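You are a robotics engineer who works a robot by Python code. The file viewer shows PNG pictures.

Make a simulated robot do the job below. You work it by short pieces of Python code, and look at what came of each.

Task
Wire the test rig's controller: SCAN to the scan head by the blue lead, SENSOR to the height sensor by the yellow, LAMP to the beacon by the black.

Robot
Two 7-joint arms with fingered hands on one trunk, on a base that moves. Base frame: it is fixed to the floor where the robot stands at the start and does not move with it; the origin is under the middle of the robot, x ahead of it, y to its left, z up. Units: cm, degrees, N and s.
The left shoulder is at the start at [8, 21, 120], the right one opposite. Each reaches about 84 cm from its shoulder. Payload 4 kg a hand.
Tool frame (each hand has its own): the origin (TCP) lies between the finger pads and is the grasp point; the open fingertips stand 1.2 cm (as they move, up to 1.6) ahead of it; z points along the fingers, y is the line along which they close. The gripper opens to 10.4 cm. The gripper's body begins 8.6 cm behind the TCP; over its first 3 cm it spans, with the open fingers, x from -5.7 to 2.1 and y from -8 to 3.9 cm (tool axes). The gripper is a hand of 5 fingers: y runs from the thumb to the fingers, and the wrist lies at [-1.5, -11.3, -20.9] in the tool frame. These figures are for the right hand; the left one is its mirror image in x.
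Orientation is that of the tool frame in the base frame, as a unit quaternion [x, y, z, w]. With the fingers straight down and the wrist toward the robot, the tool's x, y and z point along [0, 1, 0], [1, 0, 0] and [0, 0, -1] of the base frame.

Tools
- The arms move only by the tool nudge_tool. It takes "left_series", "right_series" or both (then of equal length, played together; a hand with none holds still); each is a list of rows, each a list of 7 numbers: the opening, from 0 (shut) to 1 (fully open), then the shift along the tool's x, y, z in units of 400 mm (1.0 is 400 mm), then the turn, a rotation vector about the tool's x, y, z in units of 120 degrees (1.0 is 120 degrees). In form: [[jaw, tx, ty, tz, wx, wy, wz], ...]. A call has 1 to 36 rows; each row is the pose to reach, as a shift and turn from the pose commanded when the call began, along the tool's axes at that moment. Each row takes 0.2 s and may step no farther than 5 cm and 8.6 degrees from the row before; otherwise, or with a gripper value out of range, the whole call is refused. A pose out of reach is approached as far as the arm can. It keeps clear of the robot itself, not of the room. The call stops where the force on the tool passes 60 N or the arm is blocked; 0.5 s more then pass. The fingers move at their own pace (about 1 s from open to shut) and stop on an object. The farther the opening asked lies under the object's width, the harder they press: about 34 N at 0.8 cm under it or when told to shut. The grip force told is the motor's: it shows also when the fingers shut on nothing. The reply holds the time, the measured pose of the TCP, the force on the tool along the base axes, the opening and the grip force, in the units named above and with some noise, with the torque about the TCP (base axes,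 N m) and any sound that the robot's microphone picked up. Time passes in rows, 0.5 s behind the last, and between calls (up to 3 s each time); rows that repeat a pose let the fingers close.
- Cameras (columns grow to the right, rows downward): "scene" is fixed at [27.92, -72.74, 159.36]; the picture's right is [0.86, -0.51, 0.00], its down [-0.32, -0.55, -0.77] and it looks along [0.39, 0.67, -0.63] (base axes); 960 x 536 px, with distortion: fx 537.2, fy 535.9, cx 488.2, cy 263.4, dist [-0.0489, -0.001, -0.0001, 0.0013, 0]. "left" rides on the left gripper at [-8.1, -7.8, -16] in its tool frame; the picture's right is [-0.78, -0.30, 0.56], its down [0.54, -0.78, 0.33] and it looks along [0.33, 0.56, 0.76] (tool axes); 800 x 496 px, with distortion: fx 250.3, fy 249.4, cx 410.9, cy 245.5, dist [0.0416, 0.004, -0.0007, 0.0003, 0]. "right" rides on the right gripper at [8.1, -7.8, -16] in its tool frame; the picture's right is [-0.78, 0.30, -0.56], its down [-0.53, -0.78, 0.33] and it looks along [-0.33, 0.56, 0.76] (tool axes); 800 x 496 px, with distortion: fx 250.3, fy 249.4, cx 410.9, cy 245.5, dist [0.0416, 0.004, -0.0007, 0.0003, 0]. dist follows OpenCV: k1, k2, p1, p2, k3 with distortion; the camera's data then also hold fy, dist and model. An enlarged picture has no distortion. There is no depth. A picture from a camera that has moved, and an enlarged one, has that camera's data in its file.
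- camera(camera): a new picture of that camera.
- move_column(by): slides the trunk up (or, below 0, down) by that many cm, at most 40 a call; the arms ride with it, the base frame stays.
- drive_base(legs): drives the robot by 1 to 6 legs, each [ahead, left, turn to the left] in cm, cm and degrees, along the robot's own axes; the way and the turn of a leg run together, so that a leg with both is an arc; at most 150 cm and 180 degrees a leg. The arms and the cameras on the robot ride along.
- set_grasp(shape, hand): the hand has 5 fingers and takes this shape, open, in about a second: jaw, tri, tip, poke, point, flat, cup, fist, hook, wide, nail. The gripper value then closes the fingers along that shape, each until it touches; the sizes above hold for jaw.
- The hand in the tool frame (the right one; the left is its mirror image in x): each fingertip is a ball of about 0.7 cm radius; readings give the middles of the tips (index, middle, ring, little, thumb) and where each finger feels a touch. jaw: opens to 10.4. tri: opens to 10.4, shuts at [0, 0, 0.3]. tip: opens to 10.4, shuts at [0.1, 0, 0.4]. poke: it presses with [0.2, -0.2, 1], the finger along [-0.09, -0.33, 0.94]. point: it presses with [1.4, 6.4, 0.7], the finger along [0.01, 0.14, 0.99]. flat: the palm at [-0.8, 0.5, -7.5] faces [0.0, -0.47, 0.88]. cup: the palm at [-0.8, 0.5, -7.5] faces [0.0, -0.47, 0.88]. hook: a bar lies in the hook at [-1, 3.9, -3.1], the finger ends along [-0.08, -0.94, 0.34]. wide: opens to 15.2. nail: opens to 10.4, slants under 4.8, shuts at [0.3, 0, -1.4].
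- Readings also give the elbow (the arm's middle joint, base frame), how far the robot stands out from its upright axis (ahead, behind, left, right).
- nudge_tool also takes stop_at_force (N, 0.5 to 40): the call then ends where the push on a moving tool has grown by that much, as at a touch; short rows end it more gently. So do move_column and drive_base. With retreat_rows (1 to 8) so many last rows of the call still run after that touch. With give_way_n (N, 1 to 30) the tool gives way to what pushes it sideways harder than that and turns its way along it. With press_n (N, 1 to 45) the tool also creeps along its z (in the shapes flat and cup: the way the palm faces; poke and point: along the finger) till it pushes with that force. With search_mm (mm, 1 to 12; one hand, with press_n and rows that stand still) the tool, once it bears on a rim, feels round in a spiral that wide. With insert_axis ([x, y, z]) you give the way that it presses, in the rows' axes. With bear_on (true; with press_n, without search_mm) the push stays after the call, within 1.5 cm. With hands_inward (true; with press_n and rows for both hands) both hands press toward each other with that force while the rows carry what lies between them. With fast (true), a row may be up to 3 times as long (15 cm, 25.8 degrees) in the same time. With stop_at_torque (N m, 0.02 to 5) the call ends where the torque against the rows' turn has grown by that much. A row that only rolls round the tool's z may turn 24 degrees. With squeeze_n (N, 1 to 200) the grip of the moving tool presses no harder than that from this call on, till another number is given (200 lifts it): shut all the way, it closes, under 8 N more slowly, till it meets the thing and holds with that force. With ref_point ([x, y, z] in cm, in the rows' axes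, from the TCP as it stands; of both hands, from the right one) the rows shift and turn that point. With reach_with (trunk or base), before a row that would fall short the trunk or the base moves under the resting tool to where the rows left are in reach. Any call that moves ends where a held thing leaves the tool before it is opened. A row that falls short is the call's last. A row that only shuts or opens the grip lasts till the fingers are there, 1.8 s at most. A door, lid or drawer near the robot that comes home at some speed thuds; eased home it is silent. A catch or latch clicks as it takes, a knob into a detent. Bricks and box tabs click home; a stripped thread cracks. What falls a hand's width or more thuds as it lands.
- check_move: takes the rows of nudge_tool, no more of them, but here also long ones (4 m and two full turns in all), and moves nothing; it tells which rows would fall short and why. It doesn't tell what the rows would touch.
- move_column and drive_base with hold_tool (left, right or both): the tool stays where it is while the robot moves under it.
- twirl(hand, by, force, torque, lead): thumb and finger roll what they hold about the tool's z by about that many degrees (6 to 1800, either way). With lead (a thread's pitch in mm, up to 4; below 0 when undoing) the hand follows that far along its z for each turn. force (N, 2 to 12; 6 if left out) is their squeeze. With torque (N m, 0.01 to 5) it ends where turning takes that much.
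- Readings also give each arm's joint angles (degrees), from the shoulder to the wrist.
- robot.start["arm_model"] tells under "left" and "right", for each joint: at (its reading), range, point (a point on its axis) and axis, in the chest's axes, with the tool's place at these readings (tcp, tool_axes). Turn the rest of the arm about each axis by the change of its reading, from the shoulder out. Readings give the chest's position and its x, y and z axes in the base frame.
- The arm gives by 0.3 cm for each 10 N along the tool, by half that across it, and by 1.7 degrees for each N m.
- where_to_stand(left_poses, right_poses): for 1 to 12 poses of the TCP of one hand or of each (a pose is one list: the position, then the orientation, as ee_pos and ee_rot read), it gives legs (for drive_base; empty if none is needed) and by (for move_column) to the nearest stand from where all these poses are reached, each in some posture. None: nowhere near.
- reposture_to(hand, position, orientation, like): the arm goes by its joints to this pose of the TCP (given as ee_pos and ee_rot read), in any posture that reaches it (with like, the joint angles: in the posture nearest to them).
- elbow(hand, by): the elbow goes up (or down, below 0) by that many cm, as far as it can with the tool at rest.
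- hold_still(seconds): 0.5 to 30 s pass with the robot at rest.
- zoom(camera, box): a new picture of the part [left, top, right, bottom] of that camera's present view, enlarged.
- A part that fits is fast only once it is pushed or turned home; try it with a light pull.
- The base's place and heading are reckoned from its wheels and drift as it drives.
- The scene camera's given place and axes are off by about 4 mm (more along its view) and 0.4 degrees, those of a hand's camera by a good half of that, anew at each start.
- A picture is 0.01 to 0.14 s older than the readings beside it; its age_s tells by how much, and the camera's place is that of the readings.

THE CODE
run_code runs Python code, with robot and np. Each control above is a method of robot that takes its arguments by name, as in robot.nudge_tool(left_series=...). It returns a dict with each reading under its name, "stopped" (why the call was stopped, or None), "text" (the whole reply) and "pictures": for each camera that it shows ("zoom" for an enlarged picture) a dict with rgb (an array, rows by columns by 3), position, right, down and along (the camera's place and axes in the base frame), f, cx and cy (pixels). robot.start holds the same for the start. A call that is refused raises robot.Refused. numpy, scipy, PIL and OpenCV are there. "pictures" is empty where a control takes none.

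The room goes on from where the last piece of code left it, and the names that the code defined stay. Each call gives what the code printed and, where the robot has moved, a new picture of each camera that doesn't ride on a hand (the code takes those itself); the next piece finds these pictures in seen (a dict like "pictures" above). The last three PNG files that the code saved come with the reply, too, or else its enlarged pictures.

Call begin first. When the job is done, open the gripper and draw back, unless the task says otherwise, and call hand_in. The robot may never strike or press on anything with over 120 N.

Request:
begin()

```text
The code runs in /workdir/runs/start0.
time: 0.0
left_ee_pos: [49.41, 44.63, 120.66]
left_ee_rot: [0.707, 0.707, -0.001, 0.0]
left_wrist_force: [0.5, 0.4, 0.0]
left_moment: [-0.01, 0.02, 0.01]
left_width: 10.36
left_gripper_force: 0.0
left_shape: jaw
left_fingertips: [[-0.62, 5.82, 0.31], [1.1, 5.84, 0.4], [2.74, 6.09, 0.0], [4.31, 5.78, -1.83], [0.01, -5.88, 0.33]]
left_joint angles: [71.1, 94.4, -46.4, 76.5, 80.5, -96.4, 3.4]
left_elbow: [16.34, 49.93, 121.05]
right_ee_pos: [47.66, -33.67, 117.19]
right_ee_rot: [0.707, 0.708, 0.0, 0.0]
right_wrist_force: [0.1, -0.7, 1.0]
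right_moment: [-0.03, -0.02, 0.02]
right_width: 10.37
right_gripper_force: 0.1
right_shape: jaw
right_fingertips: [[0.6, 5.76, 0.3], [-1.16, 5.86, 0.43], [-2.81, 5.91, 0.03], [-4.27, 5.66, -1.89], [-0.03, -5.95, 0.2]]
right_joint angles: [53.5, 78.4, -30.9, 98.0, 59.6, -115.4, 17.7]
right_elbow: [24.54, -44.86, 112.23]
trunk travel left (down, up): [-57.5, 26.5]
robot x, y, heading: [0.2, 0.11, 0.0]
stands out: [57.0, 27.0, 55.6, 52.2]
chest position: [0.22, 0.06, 120.0]
chest axes: [[1.0, 0.0, -0.0024], [0.0, 1.0, -0.0003], [0.0024, 0.0003, 1.0]]
at 0 s; pictures: scene
```

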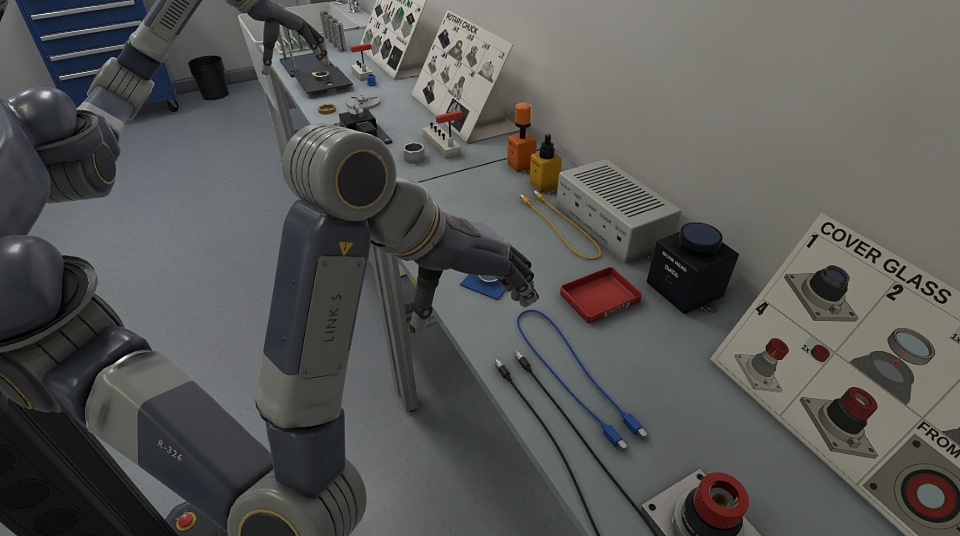

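```python
from PIL import Image
import json
print(robot.start.keys())
print(robot.start['arm_model'])
for k,v in robot.start['pictures'].items():
    print(k,{a:b for a,b in v.items() if a!='rgb'})
def save(p,name):
    Image.fromarray(np.asarray(p['rgb']).astype(np.uint8)).save(name)
r=robot.zoom(camera='scene',box=[490,90,750,330]); z1=r['pictures']['zoom']; save(z1,'z1.png'); print({a:b for a,b in z1.items() if a!='rgb'}, z1['rgb'].shape)
r=robot.camera(camera='left'); pl=r['pictures']['left']; save(pl,'l.png')
r=robot.camera(camera='right'); pr=r['pictures']['right']; save(pr,'r.png')
print(r['text'])
```

```text
dict_keys(['stopped', 'text', 'time', 'left_ee_pos', 'left_ee_rot', 'left_wrist_force', 'left_moment', 'left_width', 'left_gripper_force', 'left_shape', 'left_fingertips', 'left_joint angles', 'left_elbow', 'right_ee_pos', 'right_ee_rot', 'right_wrist_force', 'right_moment', 'right_width', 'right_gripper_force', 'right_shape', 'right_fingertips', 'right_joint angles', 'right_elbow', 'trunk travel left (down, up)', 'robot x, y, heading', 'stands out', 'chest position', 'chest axes', 'pictures', 'arm_model'])
{'left': {'at': [71.09, 94.35, -46.38, 76.55, 80.47, -96.4, 3.37], 'range': [[-107.0, 107.0], [-66.0, 124.0], [-147.0, 147.0], [2.0, 147.0], [-164.0, 164.0], [-115.0, 115.0], [-172.0, 172.0]], 'point': [[7.7, 20.96, 7.03], [7.71, 20.96, 0.03], [10.62, 29.45, 0.73], [16.07, 49.83, 0.96], [22.69, 47.31, 7.74], [37.44, 46.15, 21.79], [41.68, 46.15, 16.21]], 'axis': [[-0.0024, -0.0003, 1.0], [0.946, -0.3241, 0.0022], [-0.323, -0.9433, -0.0769], [0.6722, -0.1714, -0.7203], [-0.7231, 0.0571, -0.6884], [-0.0457, -0.9983, -0.0348], [-0.6044, -0.0001, 0.7967]], 'slides': [False, False, False, False, False, False, False], 'tcp': [48.86, 44.65, 0.9], 'tool_axes': [[-0.0011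, 1.0, -0.0007], [1.0, 0.0011, 0.0033], [0.0033, -0.0007, -1.0]]}, 'right': {'at': [53.48, 78.37, -30.87, 98.04, 59.64, -115.36, 17.71], 'range': [[-107.0, 107.0], [-66.0, 124.0], [-147.0, 147.0], [2.0, 147.0], [-164.0, 164.0], [-115.0, 115.0], [-172.0, 172.0]], 'point': [[7.7, -21.04, 7.02], [7.71, -21.04, 0.02], [12.96, -28.12, -1.78], [24.19, -44.98, -7.67], [26.98, -40.84, 0.76], [35.69, -35.24, 18.34], [39.92, -35.24, 12.77]], 'axis': [[0.0024, 0.0003, -1.0], [-0.8037, -0.5951, -0.0021], [0.5833, -0.7871, -0.2004], [-0.6295, -0.594, 0.5008], [0.4266, 0.2744, 0.8618], [0.2421, -0.9527, 0.1836], [0.6048, 0.0002, -0.7964]], 'slides': [False, False, False, False, False, False, False], 'tcp': [47.11, -33.73, -2.54], 'tool_axes': [[0.0002, 1.0, 0.0005], [1.0, -0.0003, 0.0037], [0.0037, 0.0005, -1.0]]}}
scene {'position': array([ 27.92, -72.74, 159.36]), 'right': array([ 0.8624, -0.5063,  0.    ]), 'down': array([-0.3214, -0.5475, -0.7726]), 'along': array([ 0.3911,  0.6662, -0.6349]), 'f': 537.2, 'cx': 488.2, 'cy': 263.4, 'fy': 535.9, 'dist': array([-0.0489, -0.001 , -0.0001,  0.0013,  0.    ]), 'model': 'radial', 'age_s': 0.037}
right {'position': array([ 40.06, -25.68, 133.2 ]), 'right': array([ 0.2962, -0.7753,  0.5579]), 'down': array([-0.7786, -0.5344, -0.3291]), 'along': array([ 0.5533, -0.3369, -0.7619]), 'f': 250.3, 'cx': 410.9, 'cy': 245.5, 'fy': 249.4, 'dist': array([ 0.0416,  0.004 , -0.0007,  0.0003,  0.    ]), 'model': 'radial', 'age_s': 0.025}
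left {'position': array([ 41.66,  36.55, 136.5 ]), 'right': array([-0.2973, -0.7766, -0.5555]), 'down': array([-0.7766,  0.5351, -0.3324]), 'along': array([ 0.5554,  0.3326, -0.7622]), 'f': 250.3, 'cx': 410.9, 'cy': 245.5, 'fy': 249.4, 'dist': array([ 0.0416,  0.004 , -0.0007,  0.0003,  0.    ]), 'model': 'radial', 'age_s': 0.025}
{'position': array([ 27.92, -72.74, 159.36]), 'right': array([ 0.8624, -0.5063,  0.    ]), 'down': array([-0.3214, -0.5475, -0.7726]), 'along': array([ 0.3911,  0.6662, -0.6349]), 'f': 1182.4, 'cx': 185.4, 'cy': 388.8, 'age_s': 0.037} (538, 960, 3)
taken
at 0 s; pictures: z1.png, l.png, r.png
```

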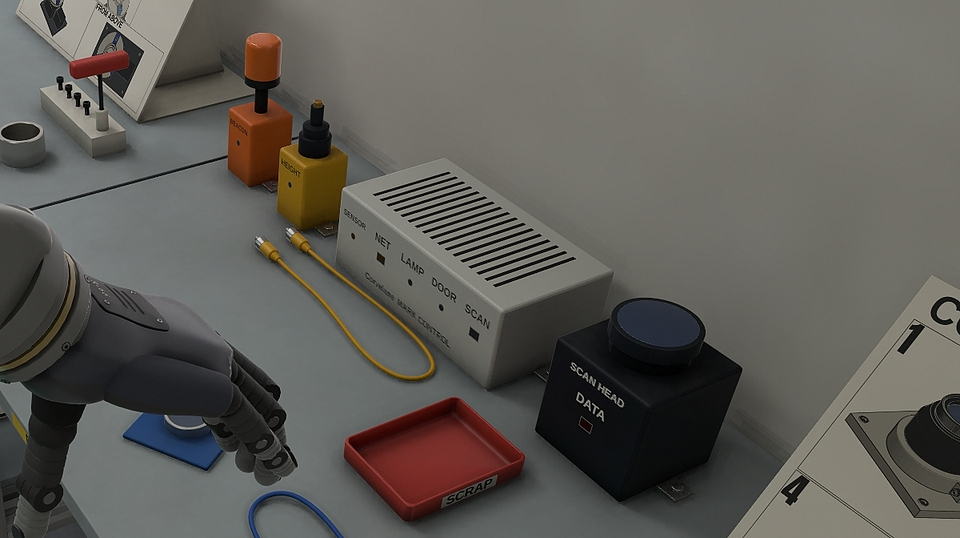

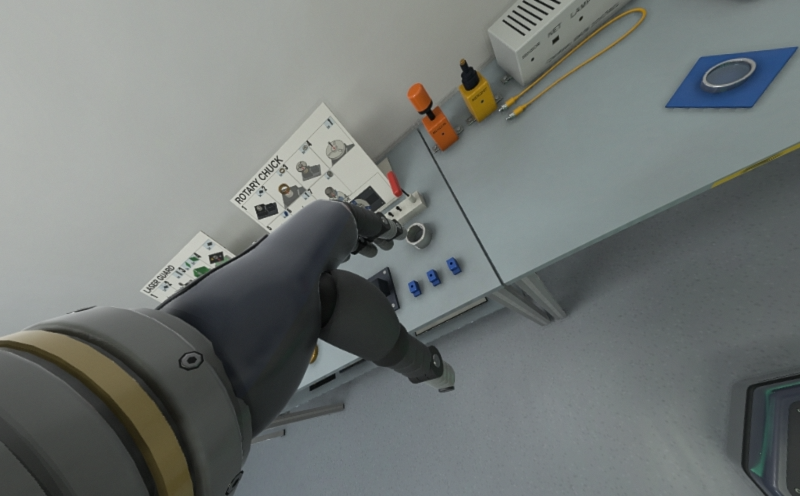

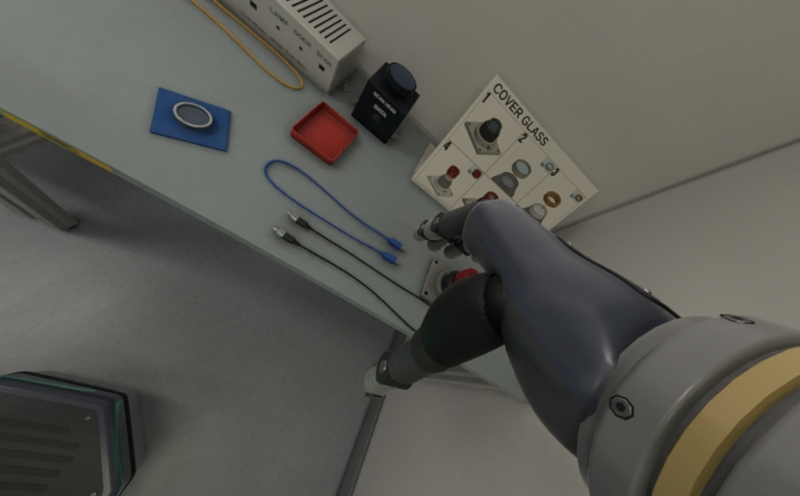

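```python
def zoom(cam,box,name=None):
    r=robot.zoom(camera=cam,box=box); p=r['pictures']['zoom']
    if name: save(p,name)
    return p
za=zoom('scene',[480,340,660,460],'z1.png')
zb=zoom('scene',[495,130,605,215],'z2.png')
zc=zoom('scene',[555,180,705,295],'z3.png')
```

```text
at 0 s; pictures: z1.png, z2.png, z3.png
```

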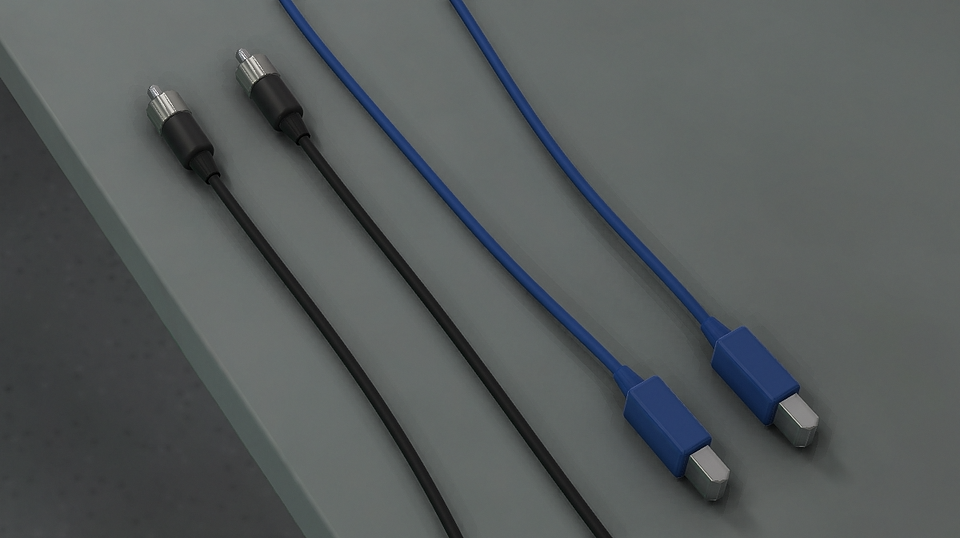

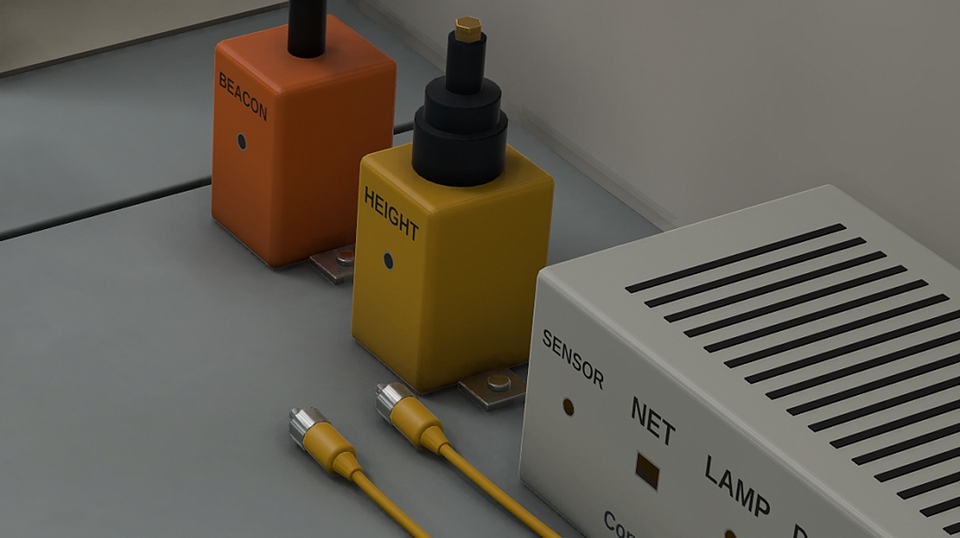

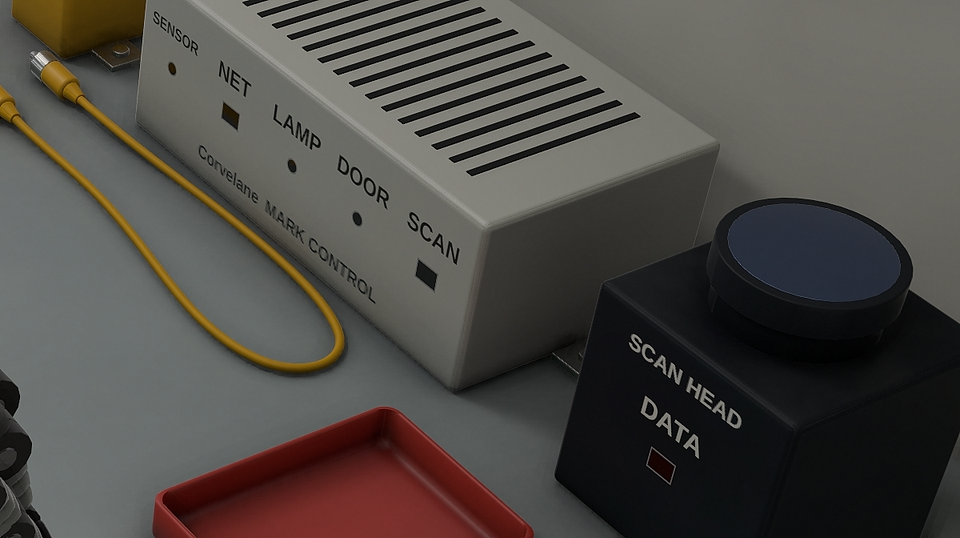

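```python
import cv2
from scipy.spatial.transform import Rotation as Rot
def ray(p,u,v):
    f=p['f']; fy=p.get('fy',f)
    if p.get('dist') is not None:
        K=np.array([[f,0,p['cx']],[0,fy,p['cy']],[0,0,1]])
        x,y=cv2.undistortPoints(np.array([[[u,v]]],float),K,np.array(p['dist'],float)).ravel()
    else:
        x=(u-p['cx'])/f; y=(v-p['cy'])/fy
    d=x*np.array(p['right'])+y*np.array(p['down'])+np.array(p['along'])
    return np.array(p['position'],float), d/np.linalg.norm(d)
def proj(p,X):
    d=np.array(X,float)-np.array(p['position'])
    c=np.array([d@p['right'],d@p['down'],d@p['along']])
    f=p['f']; fy=p.get('fy',f)
    K=np.array([[f,0,p['cx']],[0,fy,p['cy']],[0,0,1]])
    dist=np.array(p['dist'],float) if p.get('dist') is not None else np.zeros(5)
    return cv2.projectPoints(c.reshape(1,3),np.zeros(3),np.zeros(3),K,dist)[0].ravel()
def tri(*obs):
    A=np.zeros((3,3)); b=np.zeros(3); R=[]
    for p,u,v in obs:
        o,d=ray(p,u,v); M=np.eye(3)-np.outer(d,d); A+=M; b+=M@o; R.append((o,M))
    X=np.linalg.solve(A,b)
    return X.round(2),[round(float(np.linalg.norm(M@(X-o))),2) for o,M in R]
def onplane(p,u,v,val,ax=2):
    o,d=ray(p,u,v); return (o+d*(val-o[ax])/d[ax]).round(2)
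zr1=zoom('right',[255,180,425,285],'z1.png')
zr2=zoom('right',[230,0,430,125],'z2.png')
zl1=zoom('left',[410,20,610,150],'z3.png')
```

```text
at 0 s; pictures: z1.png, z2.png, z3.png
```

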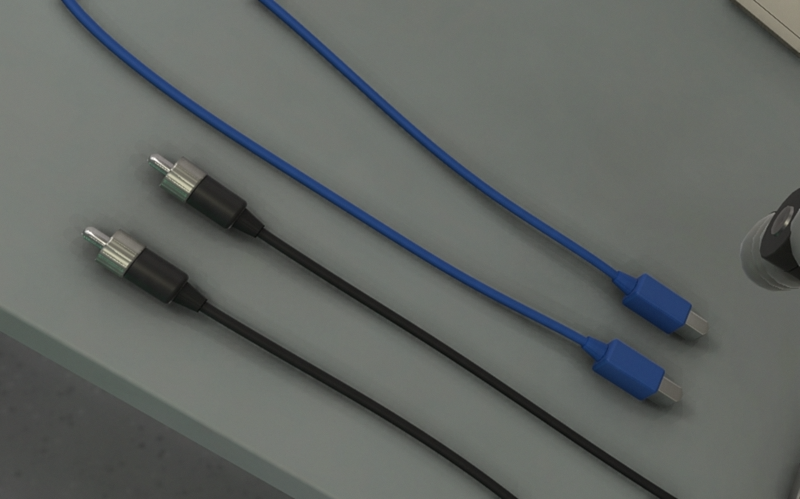

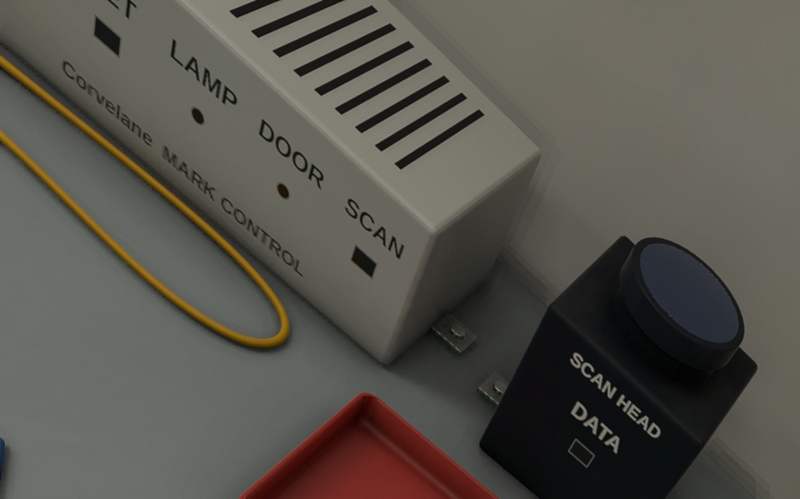

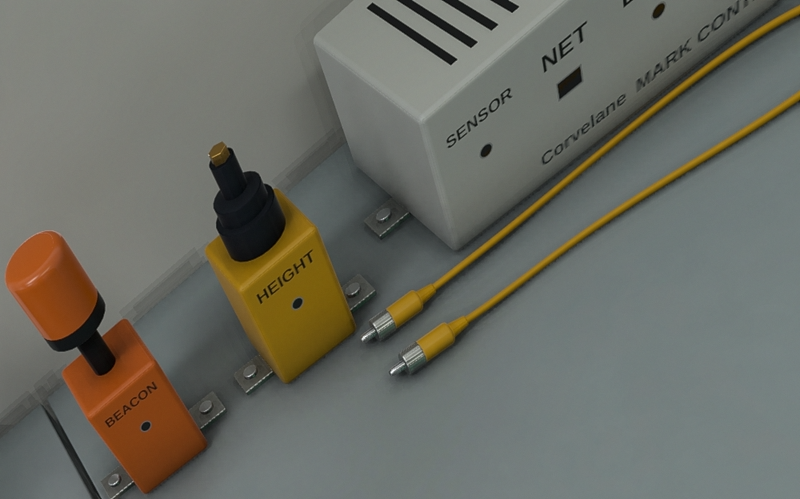

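```python
P={}
P['beacon']=tri((zb,241.5,142),(zl1,146,427))
P['height']=tri((zb,388.5,261),(zl1,298,303))
P['sensor']=tri((zb,568.5,407),(zl1,486,150.5),(zc,172,69))
P['net']=tri((zb,647,471),(zl1,569,82),(zc,230,116),(zr2,107,36))
P['lamp']=tri((zc,292,166),(zr2,198,116),(zl1,658,10))
P['door']=tri((zc,357,218),(zr2,283,190.5))
P['scan']=tri((zc,426.5,274),(zr2,363.5,261.5))
P['data']=tri((zc,661,465),(zr2,581,453))
P['ctl_bl']=tri((zb,521,483),(zl1,456,250))
P['ctl_br']=tri((zc,453,391),(zr2,385,364))
P['ctl_tr']=tri((zc,486,228),(zr2,432,234))
P['blk1_tip']=tri((za,152,88),(zr1,86,231))
P['blk2_tip']=tri((za,240,51),(zr1,152,157))
P['blk1_end']=tri((za,214,178),(zr1,204,307))
P['blk2_end']=tri((za,304,141),(zr1,261,232))
P['blu1_end']=tri((za,617,370),(zr1,586,342))
P['blu2_end']=tri((za,706,320),(zr1,616,275))
P['blu1_tip']=tri((za,718,487),(zr1,677,398))
P['blu2_tip']=tri((za,808,433),(zr1,703,330))
P['y1_end']=tri((zb,357,476),(zl1,466,320))
P['y2_end']=tri((zb,444,450),(zl1,434,288))
P['y1_tip']=tri((zb,294,411),(zl1,391,374))
P['y2_tip']=tri((zb,381,386),(zl1,363,340))
for k,v in P.items(): print(k,v)
```

```text
beacon (array([99.31, 36.37, 90.87]), [0.2, 0.2])
height (array([98.98, 24.74, 90.93]), [0.17, 0.17])
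sensor (array([98.7 , 12.19, 90.95]), [0.1, 0.19, 0.09])
net (array([98.53,  7.19, 90.87]), [0.17, 0.06, 0.18, 0.32])
lamp (array([98.37,  2.13, 90.83]), [0.23, 0.25, 0.04])
door (array([98.56, -2.67, 90.59]), [0.22, 0.22])
scan (array([98.42, -7.75, 90.6 ]), [0.22, 0.22])
data (array([ 97.86, -23.03,  90.73]), [0.19, 0.19])
ctl_bl (array([99.08, 14.98, 85.89]), [0.02, 0.02])
ctl_br (array([ 98.32, -10.8 ,  85.93]), [0.14, 0.14])
ctl_tr (array([ 98.62, -10.49,  94.78]), [0.26, 0.26])
blk1_tip (array([ 60.08, -20.36,  86.85]), [0.21, 0.21])
blk2_tip (array([ 64.13, -20.53,  86.86]), [0.2, 0.2])
blk1_end (array([ 59.87, -25.3 ,  86.75]), [0.22, 0.22])
blk2_end (array([ 63.97, -25.44,  86.55]), [0.19, 0.19])
blu1_end (array([ 67.62, -39.83,  86.99]), [0.15, 0.15])
blu2_end (array([ 71.75, -39.81,  86.92]), [0.17, 0.17])
blu1_tip (array([ 67.67, -45.11,  86.99]), [0.09, 0.09])
blu2_tip (array([ 71.8 , -45.09,  86.94]), [0.07, 0.07])
y1_end (array([93.05, 17.78, 86.53]), [0.13, 0.13])
y2_end (array([97.07, 17.59, 86.52]), [0.14, 0.14])
y1_tip (array([93.26, 22.72, 86.71]), [0.21, 0.21])
y2_tip (array([97.3 , 22.47, 86.72]), [0.22, 0.22])
at 0 s; pictures: none, as the robot has not moved
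```

```python
import time
S={'r':robot.start}
def upd(r):
    if 'right_ee_pos' in r or 'left_ee_pos' in r:
        d=dict(S['r']); 
        for k in list(d):
            if 'touch' in k: d.pop(k)
        d.update(r); S['r']=d
    return r
def pose(h):
    r=S['r']; return np.array(r[h+'_ee_pos'],float), Rot.from_quat(r[h+'_ee_rot'])
JAW={'left':1.0,'right':1.0}
def brief(r,hs=('left','right')):
    s='t=%.1f stopped=%s'%(r.get('time',-1),r.get('stopped'))
    for h in hs:
        if h+'_ee_pos' in r:
            s+='\n %s p=%s q=%s F=%s M=%s w=%s g=%s'%(h,r[h+'_ee_pos'],r[h+'_ee_rot'],r.get(h+'_wrist_force'),r.get(h+'_moment'),r.get(h+'_width'),r.get(h+'_gripper_force'))
    print(s)
r=upd(robot.set_grasp(shape='tip',hand='right')); print(r['text'])
r=upd(robot.set_grasp(shape='tri',hand='left')); print(r['left_fingertips'])
r=upd(robot.nudge_tool(left_series=[[0.14,0,0,0,0,0,0]]*3,right_series=[[0.14,0,0,0,0,0,0]]*3)); print(r['text']); print(r['pictures'].keys())
save(robot.camera(camera='left')['pictures']['left'],'l.png')
save(robot.camera(camera='right')['pictures']['right'],'r.png')
```

```text
time: 0.9
left_ee_pos: [49.39, 44.64, 120.7]
left_ee_rot: [0.707, 0.707, -0.001, 0.0]
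left_wrist_force: [0.6, 0.5, 0.3]
left_moment: [-0.02, -0.01, -0.01]
left_width: 10.36
left_gripper_force: 0.0
left_shape: jaw
left_fingertips: [[-0.62, 5.82, 0.31], [1.1, 5.84, 0.4], [2.74, 6.09, 0.0], [4.31, 5.78, -1.83], [0.01, -5.88, 0.33]]
left_joint angles: [71.1, 94.4, -46.4, 76.4, 80.5, -96.5, 3.3]
left_elbow: [16.34, 49.93, 121.05]
right_ee_pos: [47.63, -33.67, 117.2]
right_ee_rot: [0.707, 0.708, 0.0, 0.0]
right_wrist_force: [0.7, -0.1, -0.5]
right_moment: [-0.02, -0.03, -0.02]
right_width: 10.33
right_gripper_force: 0.1
right_shape: tip
right_fingertips: [[0.05, 5.77, 0.23], [-0.89, -0.26, -4.29], [-2.52, -0.82, -5.07], [-3.65, -0.85, -5.64], [-0.03, -5.95, 0.2]]
right_joint angles: [53.5, 78.4, -30.9, 98.0, 59.7, -115.4, 17.7]
right_elbow: [24.54, -44.86, 112.23]
trunk travel left (down, up): [-57.5, 26.5]
robot x, y, heading: [0.2, 0.11, 0.0]
stands out: [57.0, 27.0, 55.6, 52.2]
chest position: [0.21, 0.06, 120.0]
chest axes: [[1.0, 0.0, -0.0023], [0.0, 1.0, -0.0003], [0.0023, 0.0003, 1.0]]
[[-0.88, 5.82, 0.32], [0.92, 5.89, 0.45], [2.5, -0.71, -4.94], [3.6, -0.87, -5.59], [0.01, -5.88, 0.33]]
time: 4.9
left_ee_pos: [49.34, 44.66, 120.73]
left_ee_rot: [0.707, 0.707, -0.001, 0.0]
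left_wrist_force: [0.5, -0.3, -0.1]
left_mean force: [0.06, -0.13, -0.06]
left_moment: [-0.02, -0.01, -0.01]
left_width: 1.46
left_gripper_force: 0.0
left_shape: tri
left_fingertips: [[-0.84, 1.39, 0.49], [0.94, 1.4, 0.38], [2.5, -0.62, -5.5], [3.61, -0.81, -6.19], [0.0, -1.53, 0.31]]
left_joint angles: [71.2, 94.4, -46.2, 76.8, 80.6, -96.6, 3.5]
left_elbow: [16.33, 49.56, 121.06]
right_ee_pos: [47.44, -33.69, 117.35]
right_ee_rot: [0.707, 0.708, 0.0, 0.0]
right_wrist_force: [-0.1, -0.5, 0.4]
right_mean force: [-0.23, 0.01, -0.18]
right_moment: [0.01, -0.01, -0.01]
right_width: 1.49
right_gripper_force: 0.0
right_shape: tip
right_fingertips: [[0.07, 1.39, 0.45], [-0.91, -0.33, -4.67], [-2.55, -0.68, -5.49], [-3.64, -0.81, -6.23], [-0.02, -1.5, 0.39]]
right_joint angles: [53.6, 78.4, -30.7, 98.2, 59.8, -115.6, 17.8]
right_elbow: [24.39, -45.09, 112.3]
left joints allow a turn about the tool's z of: [60.0, -40.0]
right joints allow a turn about the tool's z of: [40.0, -90.0]
trunk travel left (down, up): [-57.5, 26.5]
robot x, y, heading: [0.2, 0.11, 0.0]
stands out: [54.6, 27.0, 55.6, 52.2]
chest position: [0.2, 0.05, 120.0]
chest axes: [[1.0, 0.0, -0.0022], [0.0, 1.0, -0.0003], [0.0022, 0.0003, 1.0]]
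dict_keys([])
at 5 s; pictures: scene, l.png, r.png
```

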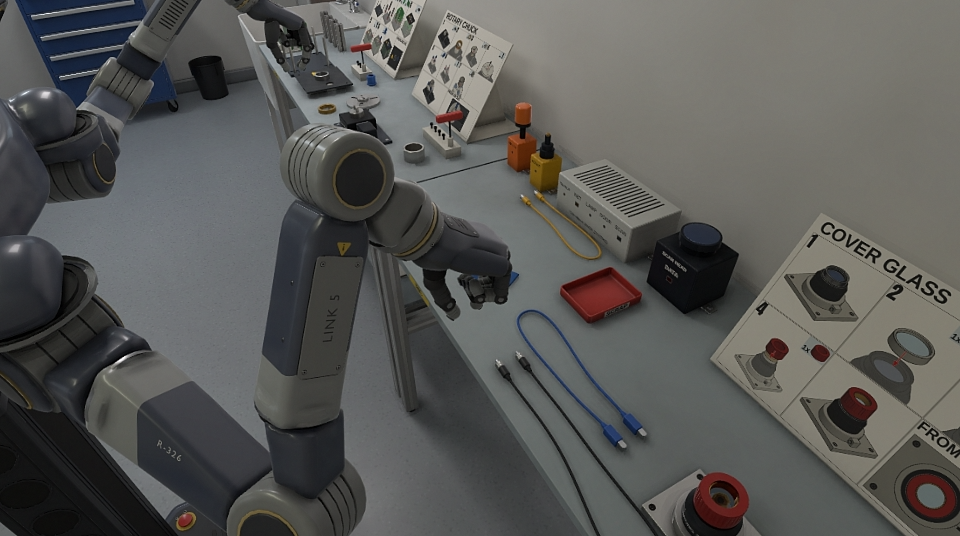

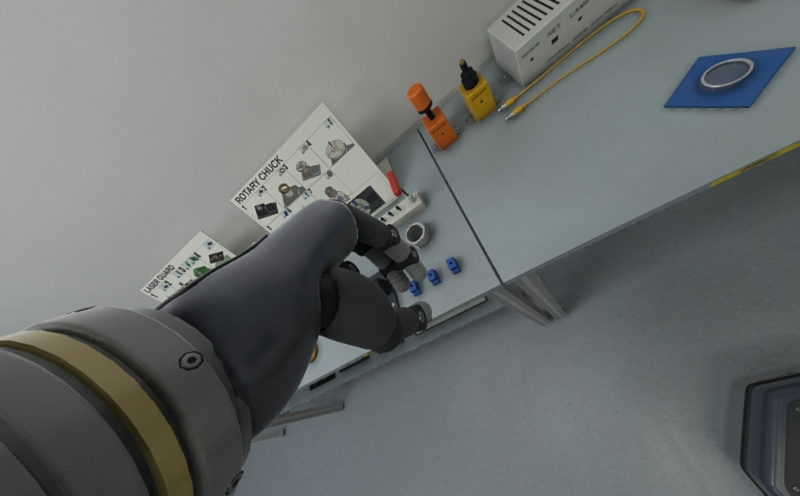

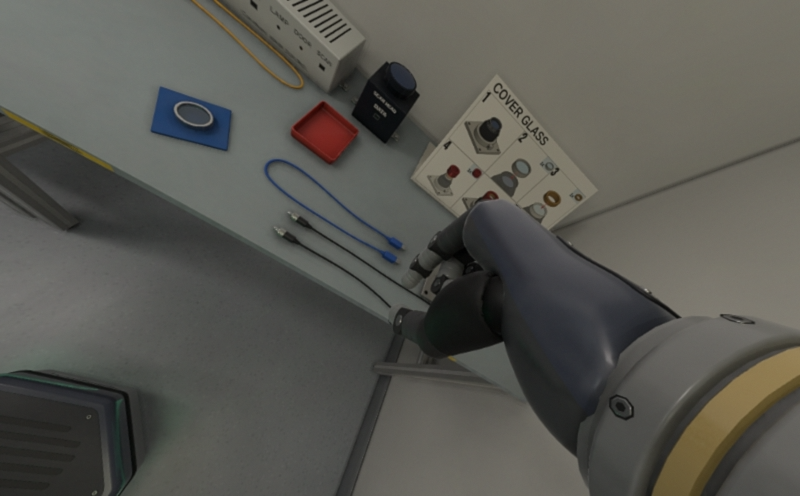

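```python
JAW={'left':0.14,'right':0.14}
def Rax(x=None,y=None,z=None):
    n=lambda v: np.array(v,float)/np.linalg.norm(v)
    if x is not None and z is not None:
        x=n(x); z=np.array(z,float); z=n(z-x*(x@z)); y=np.cross(z,x)
    elif y is not None and z is not None:
        z=n(z); y=np.array(y,float); y=n(y-z*(y@z)); x=np.cross(y,z)
    return Rot.from_matrix(np.column_stack([x,y,z]))
def Rz(a): return Rot.from_euler('z',a,degrees=True)
def Ry(a): return Rot.from_euler('y',a,degrees=True)
def Rx(a): return Rot.from_euler('x',a,degrees=True)
RD=Rax(x=[0,1,0],z=[0,0,-1])
def mkrows(h,wps,jaw=None,step=3.0,astep=6.0,start=None):
    p0,R0=start if start else pose(h)
    rows=[]; pa,Ra=p0,R0
    j=JAW[h] if jaw is None else jaw
    for p,R in wps:
        p=np.array(p,float) if p is not None else pa
        R=R if R is not None else Ra
        rv=(Ra.inv()*R).as_rotvec()
        n=max(1,int(np.ceil(max(np.linalg.norm(p-pa)/step,np.degrees(np.linalg.norm(rv))/astep))))
        for i in range(1,n+1):
            s=i/n; pi=pa+(p-pa)*s; Ri=Ra*Rot.from_rotvec(rv*s)
            rows.append([j]+list(R0.inv().apply(pi-p0)/40)+list(np.degrees((R0.inv()*Ri).as_rotvec())/120))
        pa,Ra=p,R
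    return [[float(x) for x in r] for r in rows]
def check(h,wps,**k):
    rows=mkrows(h,wps,step=k.get('step',8),astep=k.get('astep',15))
    r=robot.check_move(**{h+'_series':rows}); print(r['text']); return r
def go(h,p=None,R=None,jaw=None,step=3.0,astep=6.0,via=(),quiet=False,**kw):
    if jaw is not None: JAW[h]=jaw
    rows=mkrows(h,list(via)+[(p,R)],step=step,astep=astep)
    assert len(rows)<=36, len(rows)
    r=upd(robot.nudge_tool(**{h+'_series':rows},**kw))
    if not quiet: brief(r,(h,))
    extra=[l for l in r['text'].split('\n') if not any(l.startswith(x) for x in ('time','left_','right_','trunk travel','robot x','stands out','chest ','left joints allow','right joints allow'))]
    if extra: print('  >>',extra)
    return r
def cam(c,name=None):
    p=robot.camera(camera=c)['pictures'][c]
    if name: save(p,name)
    return p
check('right',[([50,-60,117],RD)])
r=go('right',[50,-60,117],RD)
pr2=cam('right','r.png')
```

```text
every row is in reach
right fingertips at the last pose, as now bent (base frame): [[51.5, -59.9, 116.5], [49.8, -60.9, 121.6], [49.4, -62.5, 122.4], [49.3, -63.6, 123.1], [48.6, -60.0, 116.6]]
t=7.3 stopped=None
 right p=[49.95, -60.21, 116.89] q=[0.707, 0.708, 0.0, 0.0] F=[-0.1, 0.3, 0.2] M=[0.01, 0.01, -0.01] w=1.49 g=0.0
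at 7 s; pictures: scene, r.png
```

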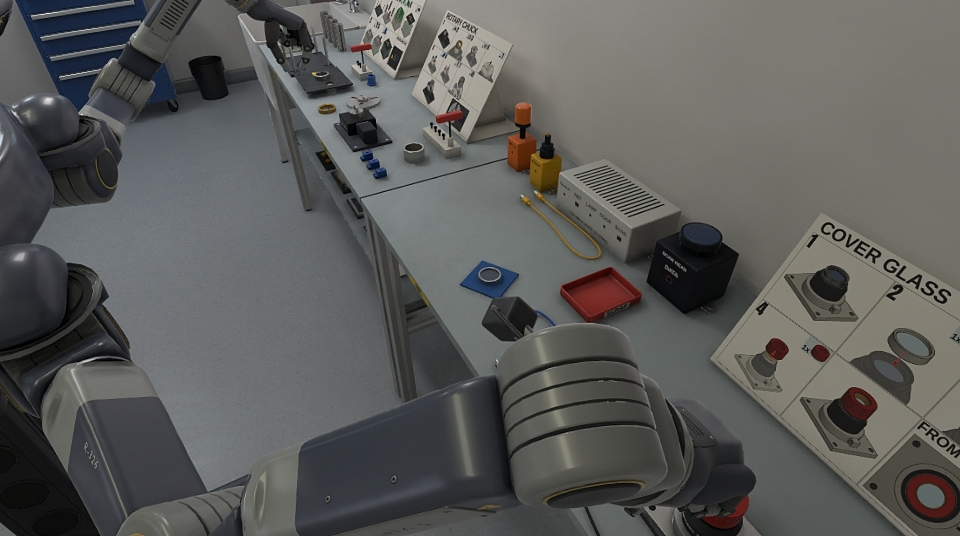

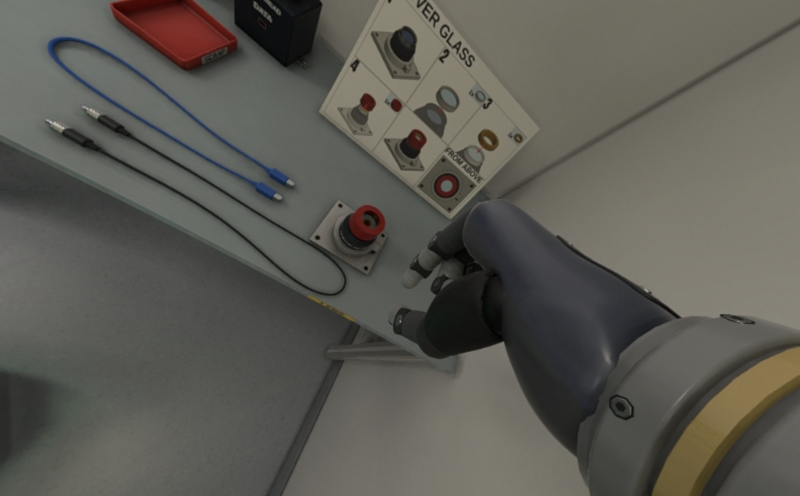

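```python
sc=seen['scene']
ZT=86.0
def topview(p,z=ZT,x0=50,x1=120,y0=-80,y1=50,s=8,name=None):
    ys=np.arange(y1,y0,-1/s); xs=np.arange(x1,x0,-1/s)
    Y,X=np.meshgrid(ys,xs); D=np.stack([X,Y,np.full_like(X,z)],-1)-np.array(p['position'])
    c=np.stack([D@p['right'],D@p['down'],D@p['along']],-1)
    x=c[...,0]/c[...,2]; y=c[...,1]/c[...,2]
    if p.get('dist') is not None:
        k1,k2,p1,p2,k3=p['dist']; r2=x*x+y*y; k=1+k1*r2+k2*r2*r2
        x,y=x*k+2*p1*x*y+p2*(r2+2*x*x), y*k+p1*(r2+2*y*y)+2*p2*x*y
    u=x*p['f']+p['cx']; v=y*p.get('fy',p['f'])+p['cy']; u[c[...,2]<=0]=-10
    im=cv2.remap(np.asarray(p['rgb']).astype(np.uint8),u.astype(np.float32),v.astype(np.float32),cv2.INTER_LINEAR)
    g=10 if s<20 else 2
    for xx in range(int(np.ceil(x0/g))*g,int(x1)+1,g):
        v_=int((x1-xx)*s); cv2.line(im,(0,v_),(12,v_),(255,255,0),1); cv2.putText(im,str(xx),(14,v_+4),0,0.4,(255,255,0),1)
        for yy in range(int(np.ceil(y0/g))*g,int(y1)+1,g):
            cv2.drawMarker(im,(int((y1-yy)*s),v_),(255,255,0),cv2.MARKER_CROSS,5,1)
    for yy in range(int(np.ceil(y0/g))*g,int(y1)+1,g):
        u_=int((y1-yy)*s); cv2.putText(im,str(yy),(u_-10,14),0,0.4,(255,255,0),1)
    if name: Image.fromarray(im).save(name)
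    return im
topview(sc,name='t1.png'); topview(pr2,name='t2.png')
zr3=zoom('right',[245,155,315,210],'z3.png')
```

```text
at 7 s; pictures: t1.png, t2.png, z3.png
```

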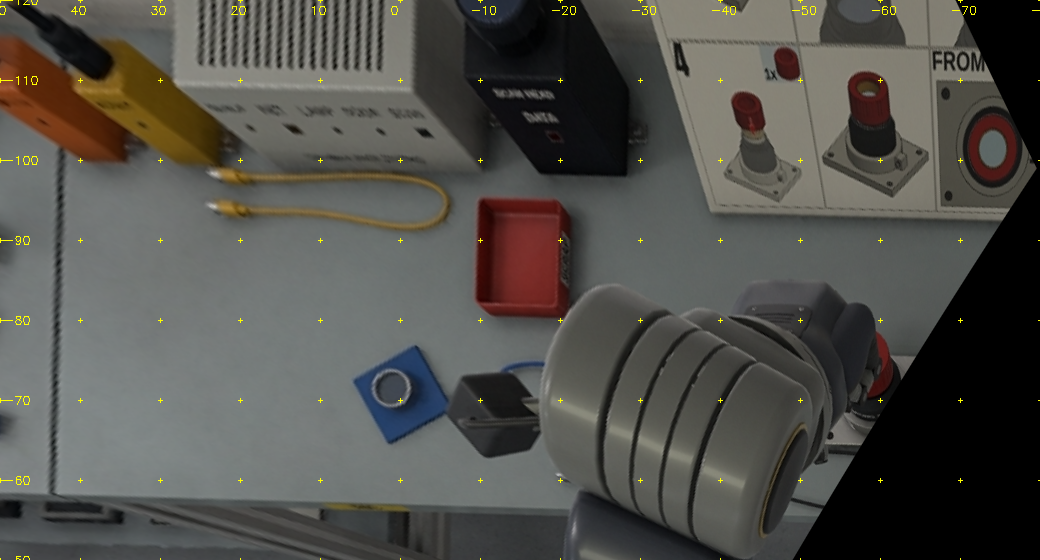

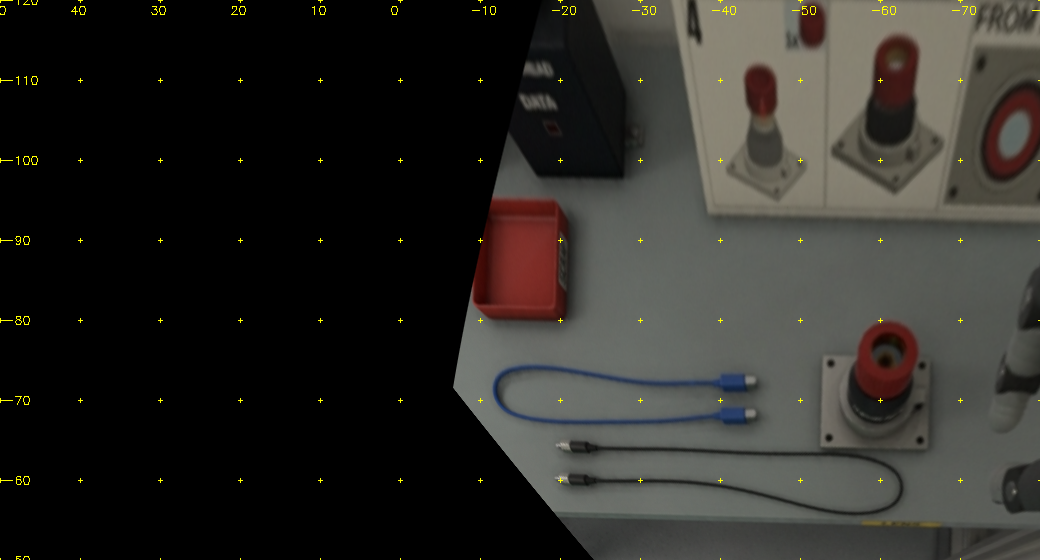

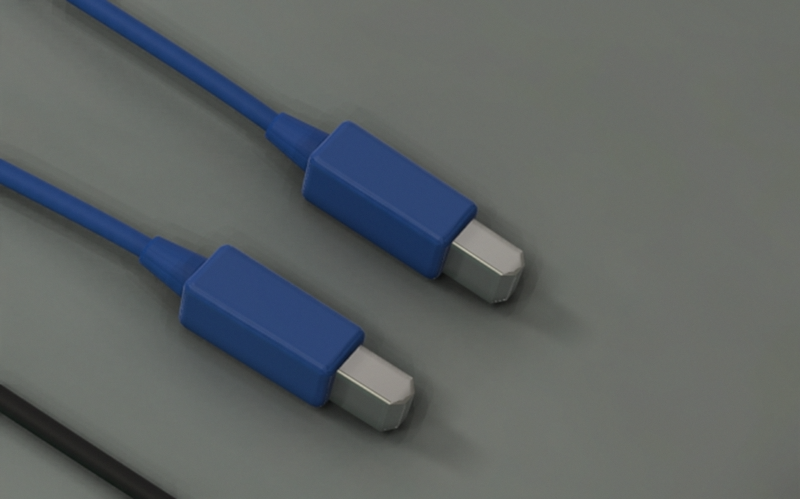

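```python
c=[tri((za,*a),(zr3,*b)) for a,b in [((745,326),(347,121)),((717,342),(311,157)),((778,404),(449,245)),((800,388),(477,205))]]
for x in c: print(x)
RLI=Rz(90)*RD; RRI=Rz(-90)*RD
print(RLI.as_matrix().round(2))
def PO(p,R): return [float(x) for x in list(p)+list(R.as_quat())]
r=robot.where_to_stand(left_poses=[PO([71.8,-41.8,87.2],RD),PO([67.7,-41.8,87.2],RD),PO([96.5,-7.7,91.2],RLI),PO([96,-23,91.2],RLI),PO([85,-7.7,100],RLI)]); print(r['text'])
r=robot.where_to_stand(right_poses=[PO([93,20,87.2],RD),PO([97,20,87.2],RD),PO([97,12,91.2],RRI),PO([97,24.7,91.2],RRI)]); print(r['text'])
r=robot.where_to_stand(right_poses=[PO([97,2,91.2],RRI),PO([97,36.4,91.2],RRI)]); print(r['text'])
r=robot.where_to_stand(left_poses=[PO([97,2,91.2],RLI),PO([97,36.4,91.2],RLI)]); print(r['text'])
for z in (0,15,30): print(z,onplane(pr,130,395,z),onplane(pr,135,470,z),onplane(pl,742,385,z))
print(onplane(pr,75,226,0),onplane(pl,548,322,0),onplane(pl,563,315,0),onplane(pr2,325,352,0))
```

```text
(array([ 74.14, -39.8 ,  84.85]), [0.12, 0.12])
(array([ 72.76, -39.82,  84.94]), [0.09, 0.09])
(array([ 72.74, -43.  ,  85.12]), [0.13, 0.13])
(array([ 73.94, -42.89,  85.14]), [0.07, 0.07])
[[-1.  0.  0.]
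 [ 0.  1.  0.]
 [ 0.  0. -1.]]
legs: [[52.5, -22.5, 0.0]]
by: 0.0
legs: [[30.0, 22.5, 0.0], [0.0, 0.0, 60.0]]
by: 0.0
legs: [[30.0, 30.0, 0.0], [0.0, 0.0, 60.0]]
by: 0.0
legs: [[45.0, -15.0, 0.0]]
by: 0.0
0 [ 22.95 -10.18   0.  ] [  7.1  -25.01   0.  ] [24.03  7.97  0.  ]
15 [ 24.88 -11.93  15.  ] [ 10.82 -25.09  15.  ] [25.97 11.11 15.  ]
30 [ 26.8  -13.67  30.  ] [ 14.53 -25.16  30.  ] [27.91 14.25 30.  ]
[62.24 36.51  0.  ] [60.53 45.45  0.  ] [60.72 38.39  0.  ] [ 57.62 -88.42   0.  ]
at 7 s; pictures: scene
```

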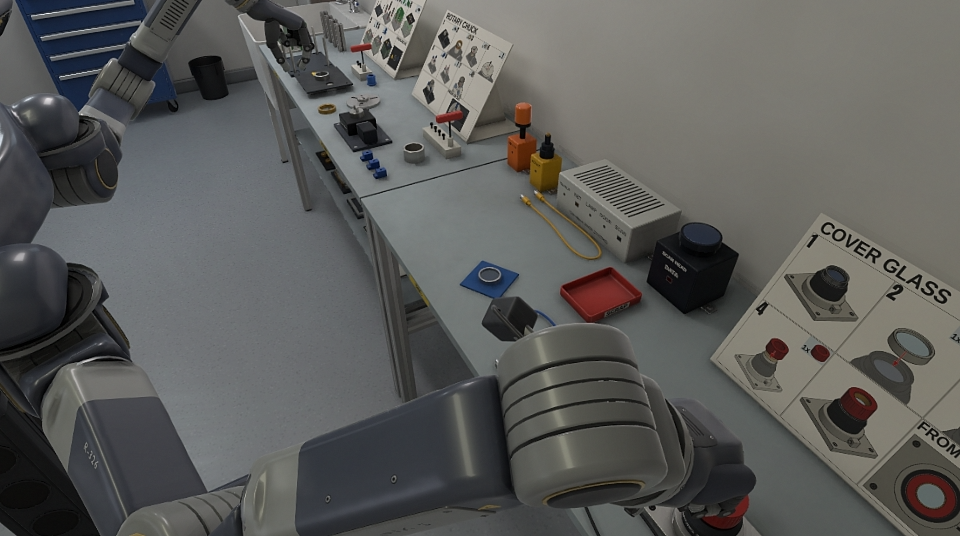

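```python
from scipy.optimize import least_squares
AM=robot.start['arm_model']
def fk(h,q,pts=False):
    m=AM[h]; R=np.eye(3); t=np.zeros(3); ps=[]
    for i in range(7):
        a=np.array(m['axis'][i]); a=a/np.linalg.norm(a); p=np.array(m['point'][i])
        ps.append(R@p+t)
        Ri=Rot.from_rotvec(a*np.radians(q[i]-m['at'][i])).as_matrix()
        t=R@(p-Ri@p)+t; R=R@Ri
    tcp=R@np.array(m['tcp'])+t; Rt=R@np.array(m['tool_axes']).T
    return (tcp,Rt,np.array(ps)) if pts else (tcp,Rt)
def ik(h,p,R,base=(0,0,0),cz=120,q0=None,n=6,seed=0):
    Rb=Rz(base[2]).as_matrix(); c=np.array([base[0],base[1],cz])
    pl_=Rb.T@(np.array(p)-c); Rl=Rb.T@R.as_matrix()
    rg=np.array(AM[h]['range']); mid=rg.mean(1); half=(rg[:,1]-rg[:,0])/2
    def res(q):
        t,Rt=fk(h,q)
        return np.r_[t-pl_, 30*Rot.from_matrix(Rl.T@Rt).as_rotvec(), 0.15*((q-mid)/half)**3]
    rs=np.random.RandomState(seed); out=[]
    for k in range(n):
        s=np.array(q0 if q0 is not None else AM[h]['at'],float) if k==0 else mid+half*rs.uniform(-.8,.8,7)
        s=np.clip(s,rg[:,0]+1,rg[:,1]-1)
        o=least_squares(res,s,bounds=(rg[:,0],rg[:,1]),max_nfev=60)
        e=np.linalg.norm(o.fun[:6]); marg=np.min(np.minimum(o.x-rg[:,0],rg[:,1]-o.x))
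        el=Rb@fk(h,o.x,True)[2][3]+c
        out.append((round(float(e),2),round(float(marg)),o.x.round(0).tolist(),el.round(0).tolist()))
    return sorted(out,key=lambda o:(o[0]>0.2,-o[1] if o[0]<=0.2 else o[0]))
print(fk('right',S['r']['right_joint angles']))
t=time.time()
for base in [(30,-40,0),(35,-45,0),(35,-55,0),(35,-50,20),(35,-45,-30),(35,-30,-45)]:
    print(base)
    for p,R in [([71.8,-41.8,87.2],RD),([96.5,-7.7,91.2],RLI),([96,-23,91.2],RLI)]:
        print('  ',p,ik('left',p,R,base,n=2)[0])
print(time.time()-t)
```

```text
(array([ 49.38604099, -60.21861859,  -1.96081366]), array([[-2.04855368e-04,  1.00000543e+00,  1.70519286e-03],
       [ 9.99999878e-01,  1.05511159e-04,  7.01997468e-04],
       [ 7.00904372e-04,  1.70541720e-03, -1.00000527e+00]]))
(30, -40, 0)
   [71.8, -41.8, 87.2] (0.0, 27, [13.0, 70.0, -102.0, 105.0, 31.0, -88.0, 97.0], [65.0, -11.0, 110.0])
   [96.5, -7.7, 91.2] (0.0, 22, [-12.0, 79.0, 78.0, 24.0, 69.0, 79.0, -97.0], [66.0, -27.0, 114.0])
   [96, -23, 91.2] (0.01, 9, [-15.0, 77.0, 0.0, 11.0, -36.0, -97.0, 103.0], [65.0, -27.0, 111.0])
(35, -45, 0)
   [71.8, -41.8, 87.2] (0.0, 23, [23.0, 70.0, -110.0, 119.0, 27.0, -92.0, 103.0], [68.0, -11.0, 111.0])
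   [96.5, -7.7, 91.2] (0.0, 44, [-19.0, 77.0, 82.0, 48.0, 71.0, 71.0, -112.0], [70.0, -35.0, 113.0])
   [96, -23, 91.2] (0.0, 36, [-35.0, 79.0, 86.0, 47.0, 64.0, 79.0, -97.0], [66.0, -43.0, 114.0])
(35, -55, 0)
   [71.8, -41.8, 87.2] (0.0, 18, [56.0, 62.0, -115.0, 129.0, 17.0, -83.0, 81.0], [56.0, -11.0, 107.0])
   [96.5, -7.7, 91.2] (0.0, 38, [-4.0, 77.0, 79.0, 40.0, 75.0, 67.0, -118.0], [72.0, -38.0, 113.0])
   [96, -23, 91.2] (0.0, 42, [-26.0, 77.0, 84.0, 51.0, 69.0, 73.0, -108.0], [68.0, -49.0, 113.0])
(35, -50, 20)
   [71.8, -41.8, 87.2] (0.0, 31, [15.0, 62.0, -100.0, 111.0, 24.0, -84.0, 79.0], [56.0, -11.0, 106.0])
   [96.5, -7.7, 91.2] (0.89, 0, [-12.0, 81.0, 15.0, 2.0, -52.0, -79.0, 87.0], [64.0, -24.0, 114.0])
   [96, -23, 91.2] (0.3, 0, [-27.0, 81.0, 22.0, 2.0, -59.0, -88.0, 99.0], [64.0, -32.0, 114.0])
(35, -45, -30)
   [71.8, -41.8, 87.2] (0.0, 8, [62.0, 69.0, -130.0, 139.0, 14.0, -100.0, 117.0], [76.0, -14.0, 111.0])
   [96.5, -7.7, 91.2] (0.0, 37, [7.0, 75.0, 87.0, 75.0, 80.0, 61.0, -135.0], [78.0, -44.0, 112.0])
   [96, -23, 91.2] (0.0, 47, [-16.0, 76.0, 90.0, 80.0, 71.0, 68.0, -118.0], [71.0, -53.0, 113.0])
(35, -30, -45)
   [71.8, -41.8, 87.2] (0.0, 12, [34.0, 81.0, -120.0, 126.0, 43.0, -103.0, 145.0], [85.0, -25.0, 117.0])
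   [96.5, -7.7, 91.2] (0.0, 44, [2.0, 75.0, 91.0, 88.0, 76.0, 63.0, -128.0], [75.0, -42.0, 112.0])
   [96, -23, 91.2] (0.0, 41, [-17.0, 78.0, 93.0, 83.0, 66.0, 74.0, -105.0], [67.0, -47.0, 114.0])
7.4830873012542725
at 7 s; pictures: none, as the robot has not moved
```

```python
print('baseboard',onplane(pr2,347,330,0),onplane(pr2,268,490,0),onplane(pr,372,398,0),onplane(pr,337,490,0))
print('torso',onplane(sc,50,185,0,1),onplane(sc,40,215,0,1),'col',onplane(sc,100,445,0,1),onplane(sc,160,510,0,1),onplane(sc,100,445,-8,1))
print('poster top',tri((sc,821,213),(pr,497,74)),'bottom',tri((sc,711,359),(pr,411,180)))
print('beacon top',tri((sc,523,104),(pl,415,88)),'height top',tri((sc,548,135),(pl,463,61)), 'scan top',tri((sc,701,234),(pr,401,77)))
print('ctl back',tri((zc,719,145),(zr2,540,153)))
for base in [(32,-45,0),(35,-45,0),(35,-52,0),(33,-40,-20)]:
    print(base); q=[23,70,-110,119,27,-92,103]
    for p,R in [([71.8,-41.8,87.2],RD),([80,-25,97],Rz(45)*RD),([96.5,-7.7,91.2],RLI),([96,-23,91.2],RLI)]:
        o=ik('left',p,R,base,n=1,q0=q)[0]; q=o[2]; print('  ',p,o)
```

```text
baseboard [ 70.85 -93.84   0.  ] [ 10.17 -92.15   0.  ] [ 45.03 -94.48   0.  ] [ 11.53 -92.84   0.  ]
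torso [  9.85   0.   127.47] [  7.24   0.   124.05] col [-3.54  0.   82.12] [-2.87  0.   58.9 ] [-8.000e-02 -8.000e+00  9.061e+01]
poster top (array([108.26, -39.53, 112.66]), [0.04, 0.04]) bottom (array([ 92.95, -39.35,  86.4 ]), [0.29, 0.29])
beacon top (array([101.83,  35.9 , 103.96]), [0.33, 0.33]) height top (array([101.96,  24.54, 100.32]), [0.11, 0.11]) scan top (array([104.  , -22.76,  99.23]), [0.23, 0.23])
ctl back (array([112.44, -10.98,  94.89]), [0.17, 0.17])
(32, -45, 0)
   [71.8, -41.8, 87.2] (0.0, 26, [25.0, 68.0, -106.0, 115.0, 27.0, -89.0, 96.0], [64.0, -11.0, 109.0])
   [80, -25, 97] (0.0, 20, [39.0, 96.0, -99.0, 107.0, 59.0, -95.0, 115.0], [62.0, -4.0, 123.0])
   [96.5, -7.7, 91.2] (0.0, 22, [23.0, 79.0, -83.0, 35.0, 42.0, -93.0, 103.0], [66.0, -11.0, 114.0])
   [96, -23, 91.2] (0.0, 16, [6.0, 82.0, -93.0, 34.0, 56.0, -99.0, 117.0], [69.0, -19.0, 116.0])
(35, -45, 0)
   [71.8, -41.8, 87.2] (0.0, 23, [23.0, 70.0, -110.0, 119.0, 27.0, -92.0, 103.0], [68.0, -11.0, 111.0])
   [80, -25, 97] (0.0, 19, [40.0, 97.0, -100.0, 114.0, 60.0, -96.0, 119.0], [64.0, -3.0, 124.0])
   [96.5, -7.7, 91.2] (0.0, 20, [30.0, 82.0, -94.0, 48.0, 52.0, -95.0, 110.0], [68.0, -7.0, 116.0])
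   [96, -23, 91.2] (0.0, 15, [12.0, 86.0, -102.0, 47.0, 65.0, -100.0, 125.0], [72.0, -16.0, 118.0])
(35, -52, 0)
   [71.8, -41.8, 87.2] (0.0, 20, [46.0, 62.0, -113.0, 127.0, 18.0, -88.0, 86.0], [60.0, -10.0, 107.0])
   [80, -25, 97] (0.0, 23, [56.0, 94.0, -98.0, 116.0, 55.0, -92.0, 107.0], [58.0, -5.0, 122.0])
   [96.5, -7.7, 91.2] (0.0, 24, [35.0, 79.0, -86.0, 44.0, 43.0, -91.0, 100.0], [66.0, -13.0, 114.0])
   [96, -23, 91.2] (0.0, 17, [22.0, 85.0, -100.0, 51.0, 61.0, -98.0, 120.0], [70.0, -18.0, 118.0])
(33, -40, -20)
   [71.8, -41.8, 87.2] (0.0, 18, [33.0, 75.0, -115.0, 124.0, 30.0, -97.0, 118.0], [75.0, -15.0, 113.0])
   [80, -25, 97] (0.0, 16, [59.0, 100.0, -101.0, 123.0, 64.0, -99.0, 129.0], [69.0, -3.0, 126.0])
   [96.5, -7.7, 91.2] (0.0, 19, [57.0, 87.0, -103.0, 65.0, 60.0, -96.0, 120.0], [70.0, -3.0, 119.0])
   [96, -23, 91.2] (0.0, 14, [36.0, 90.0, -109.0, 63.0, 73.0, -101.0, 136.0], [76.0, -13.0, 121.0])
at 7 s; pictures: none, as the robot has not moved
```

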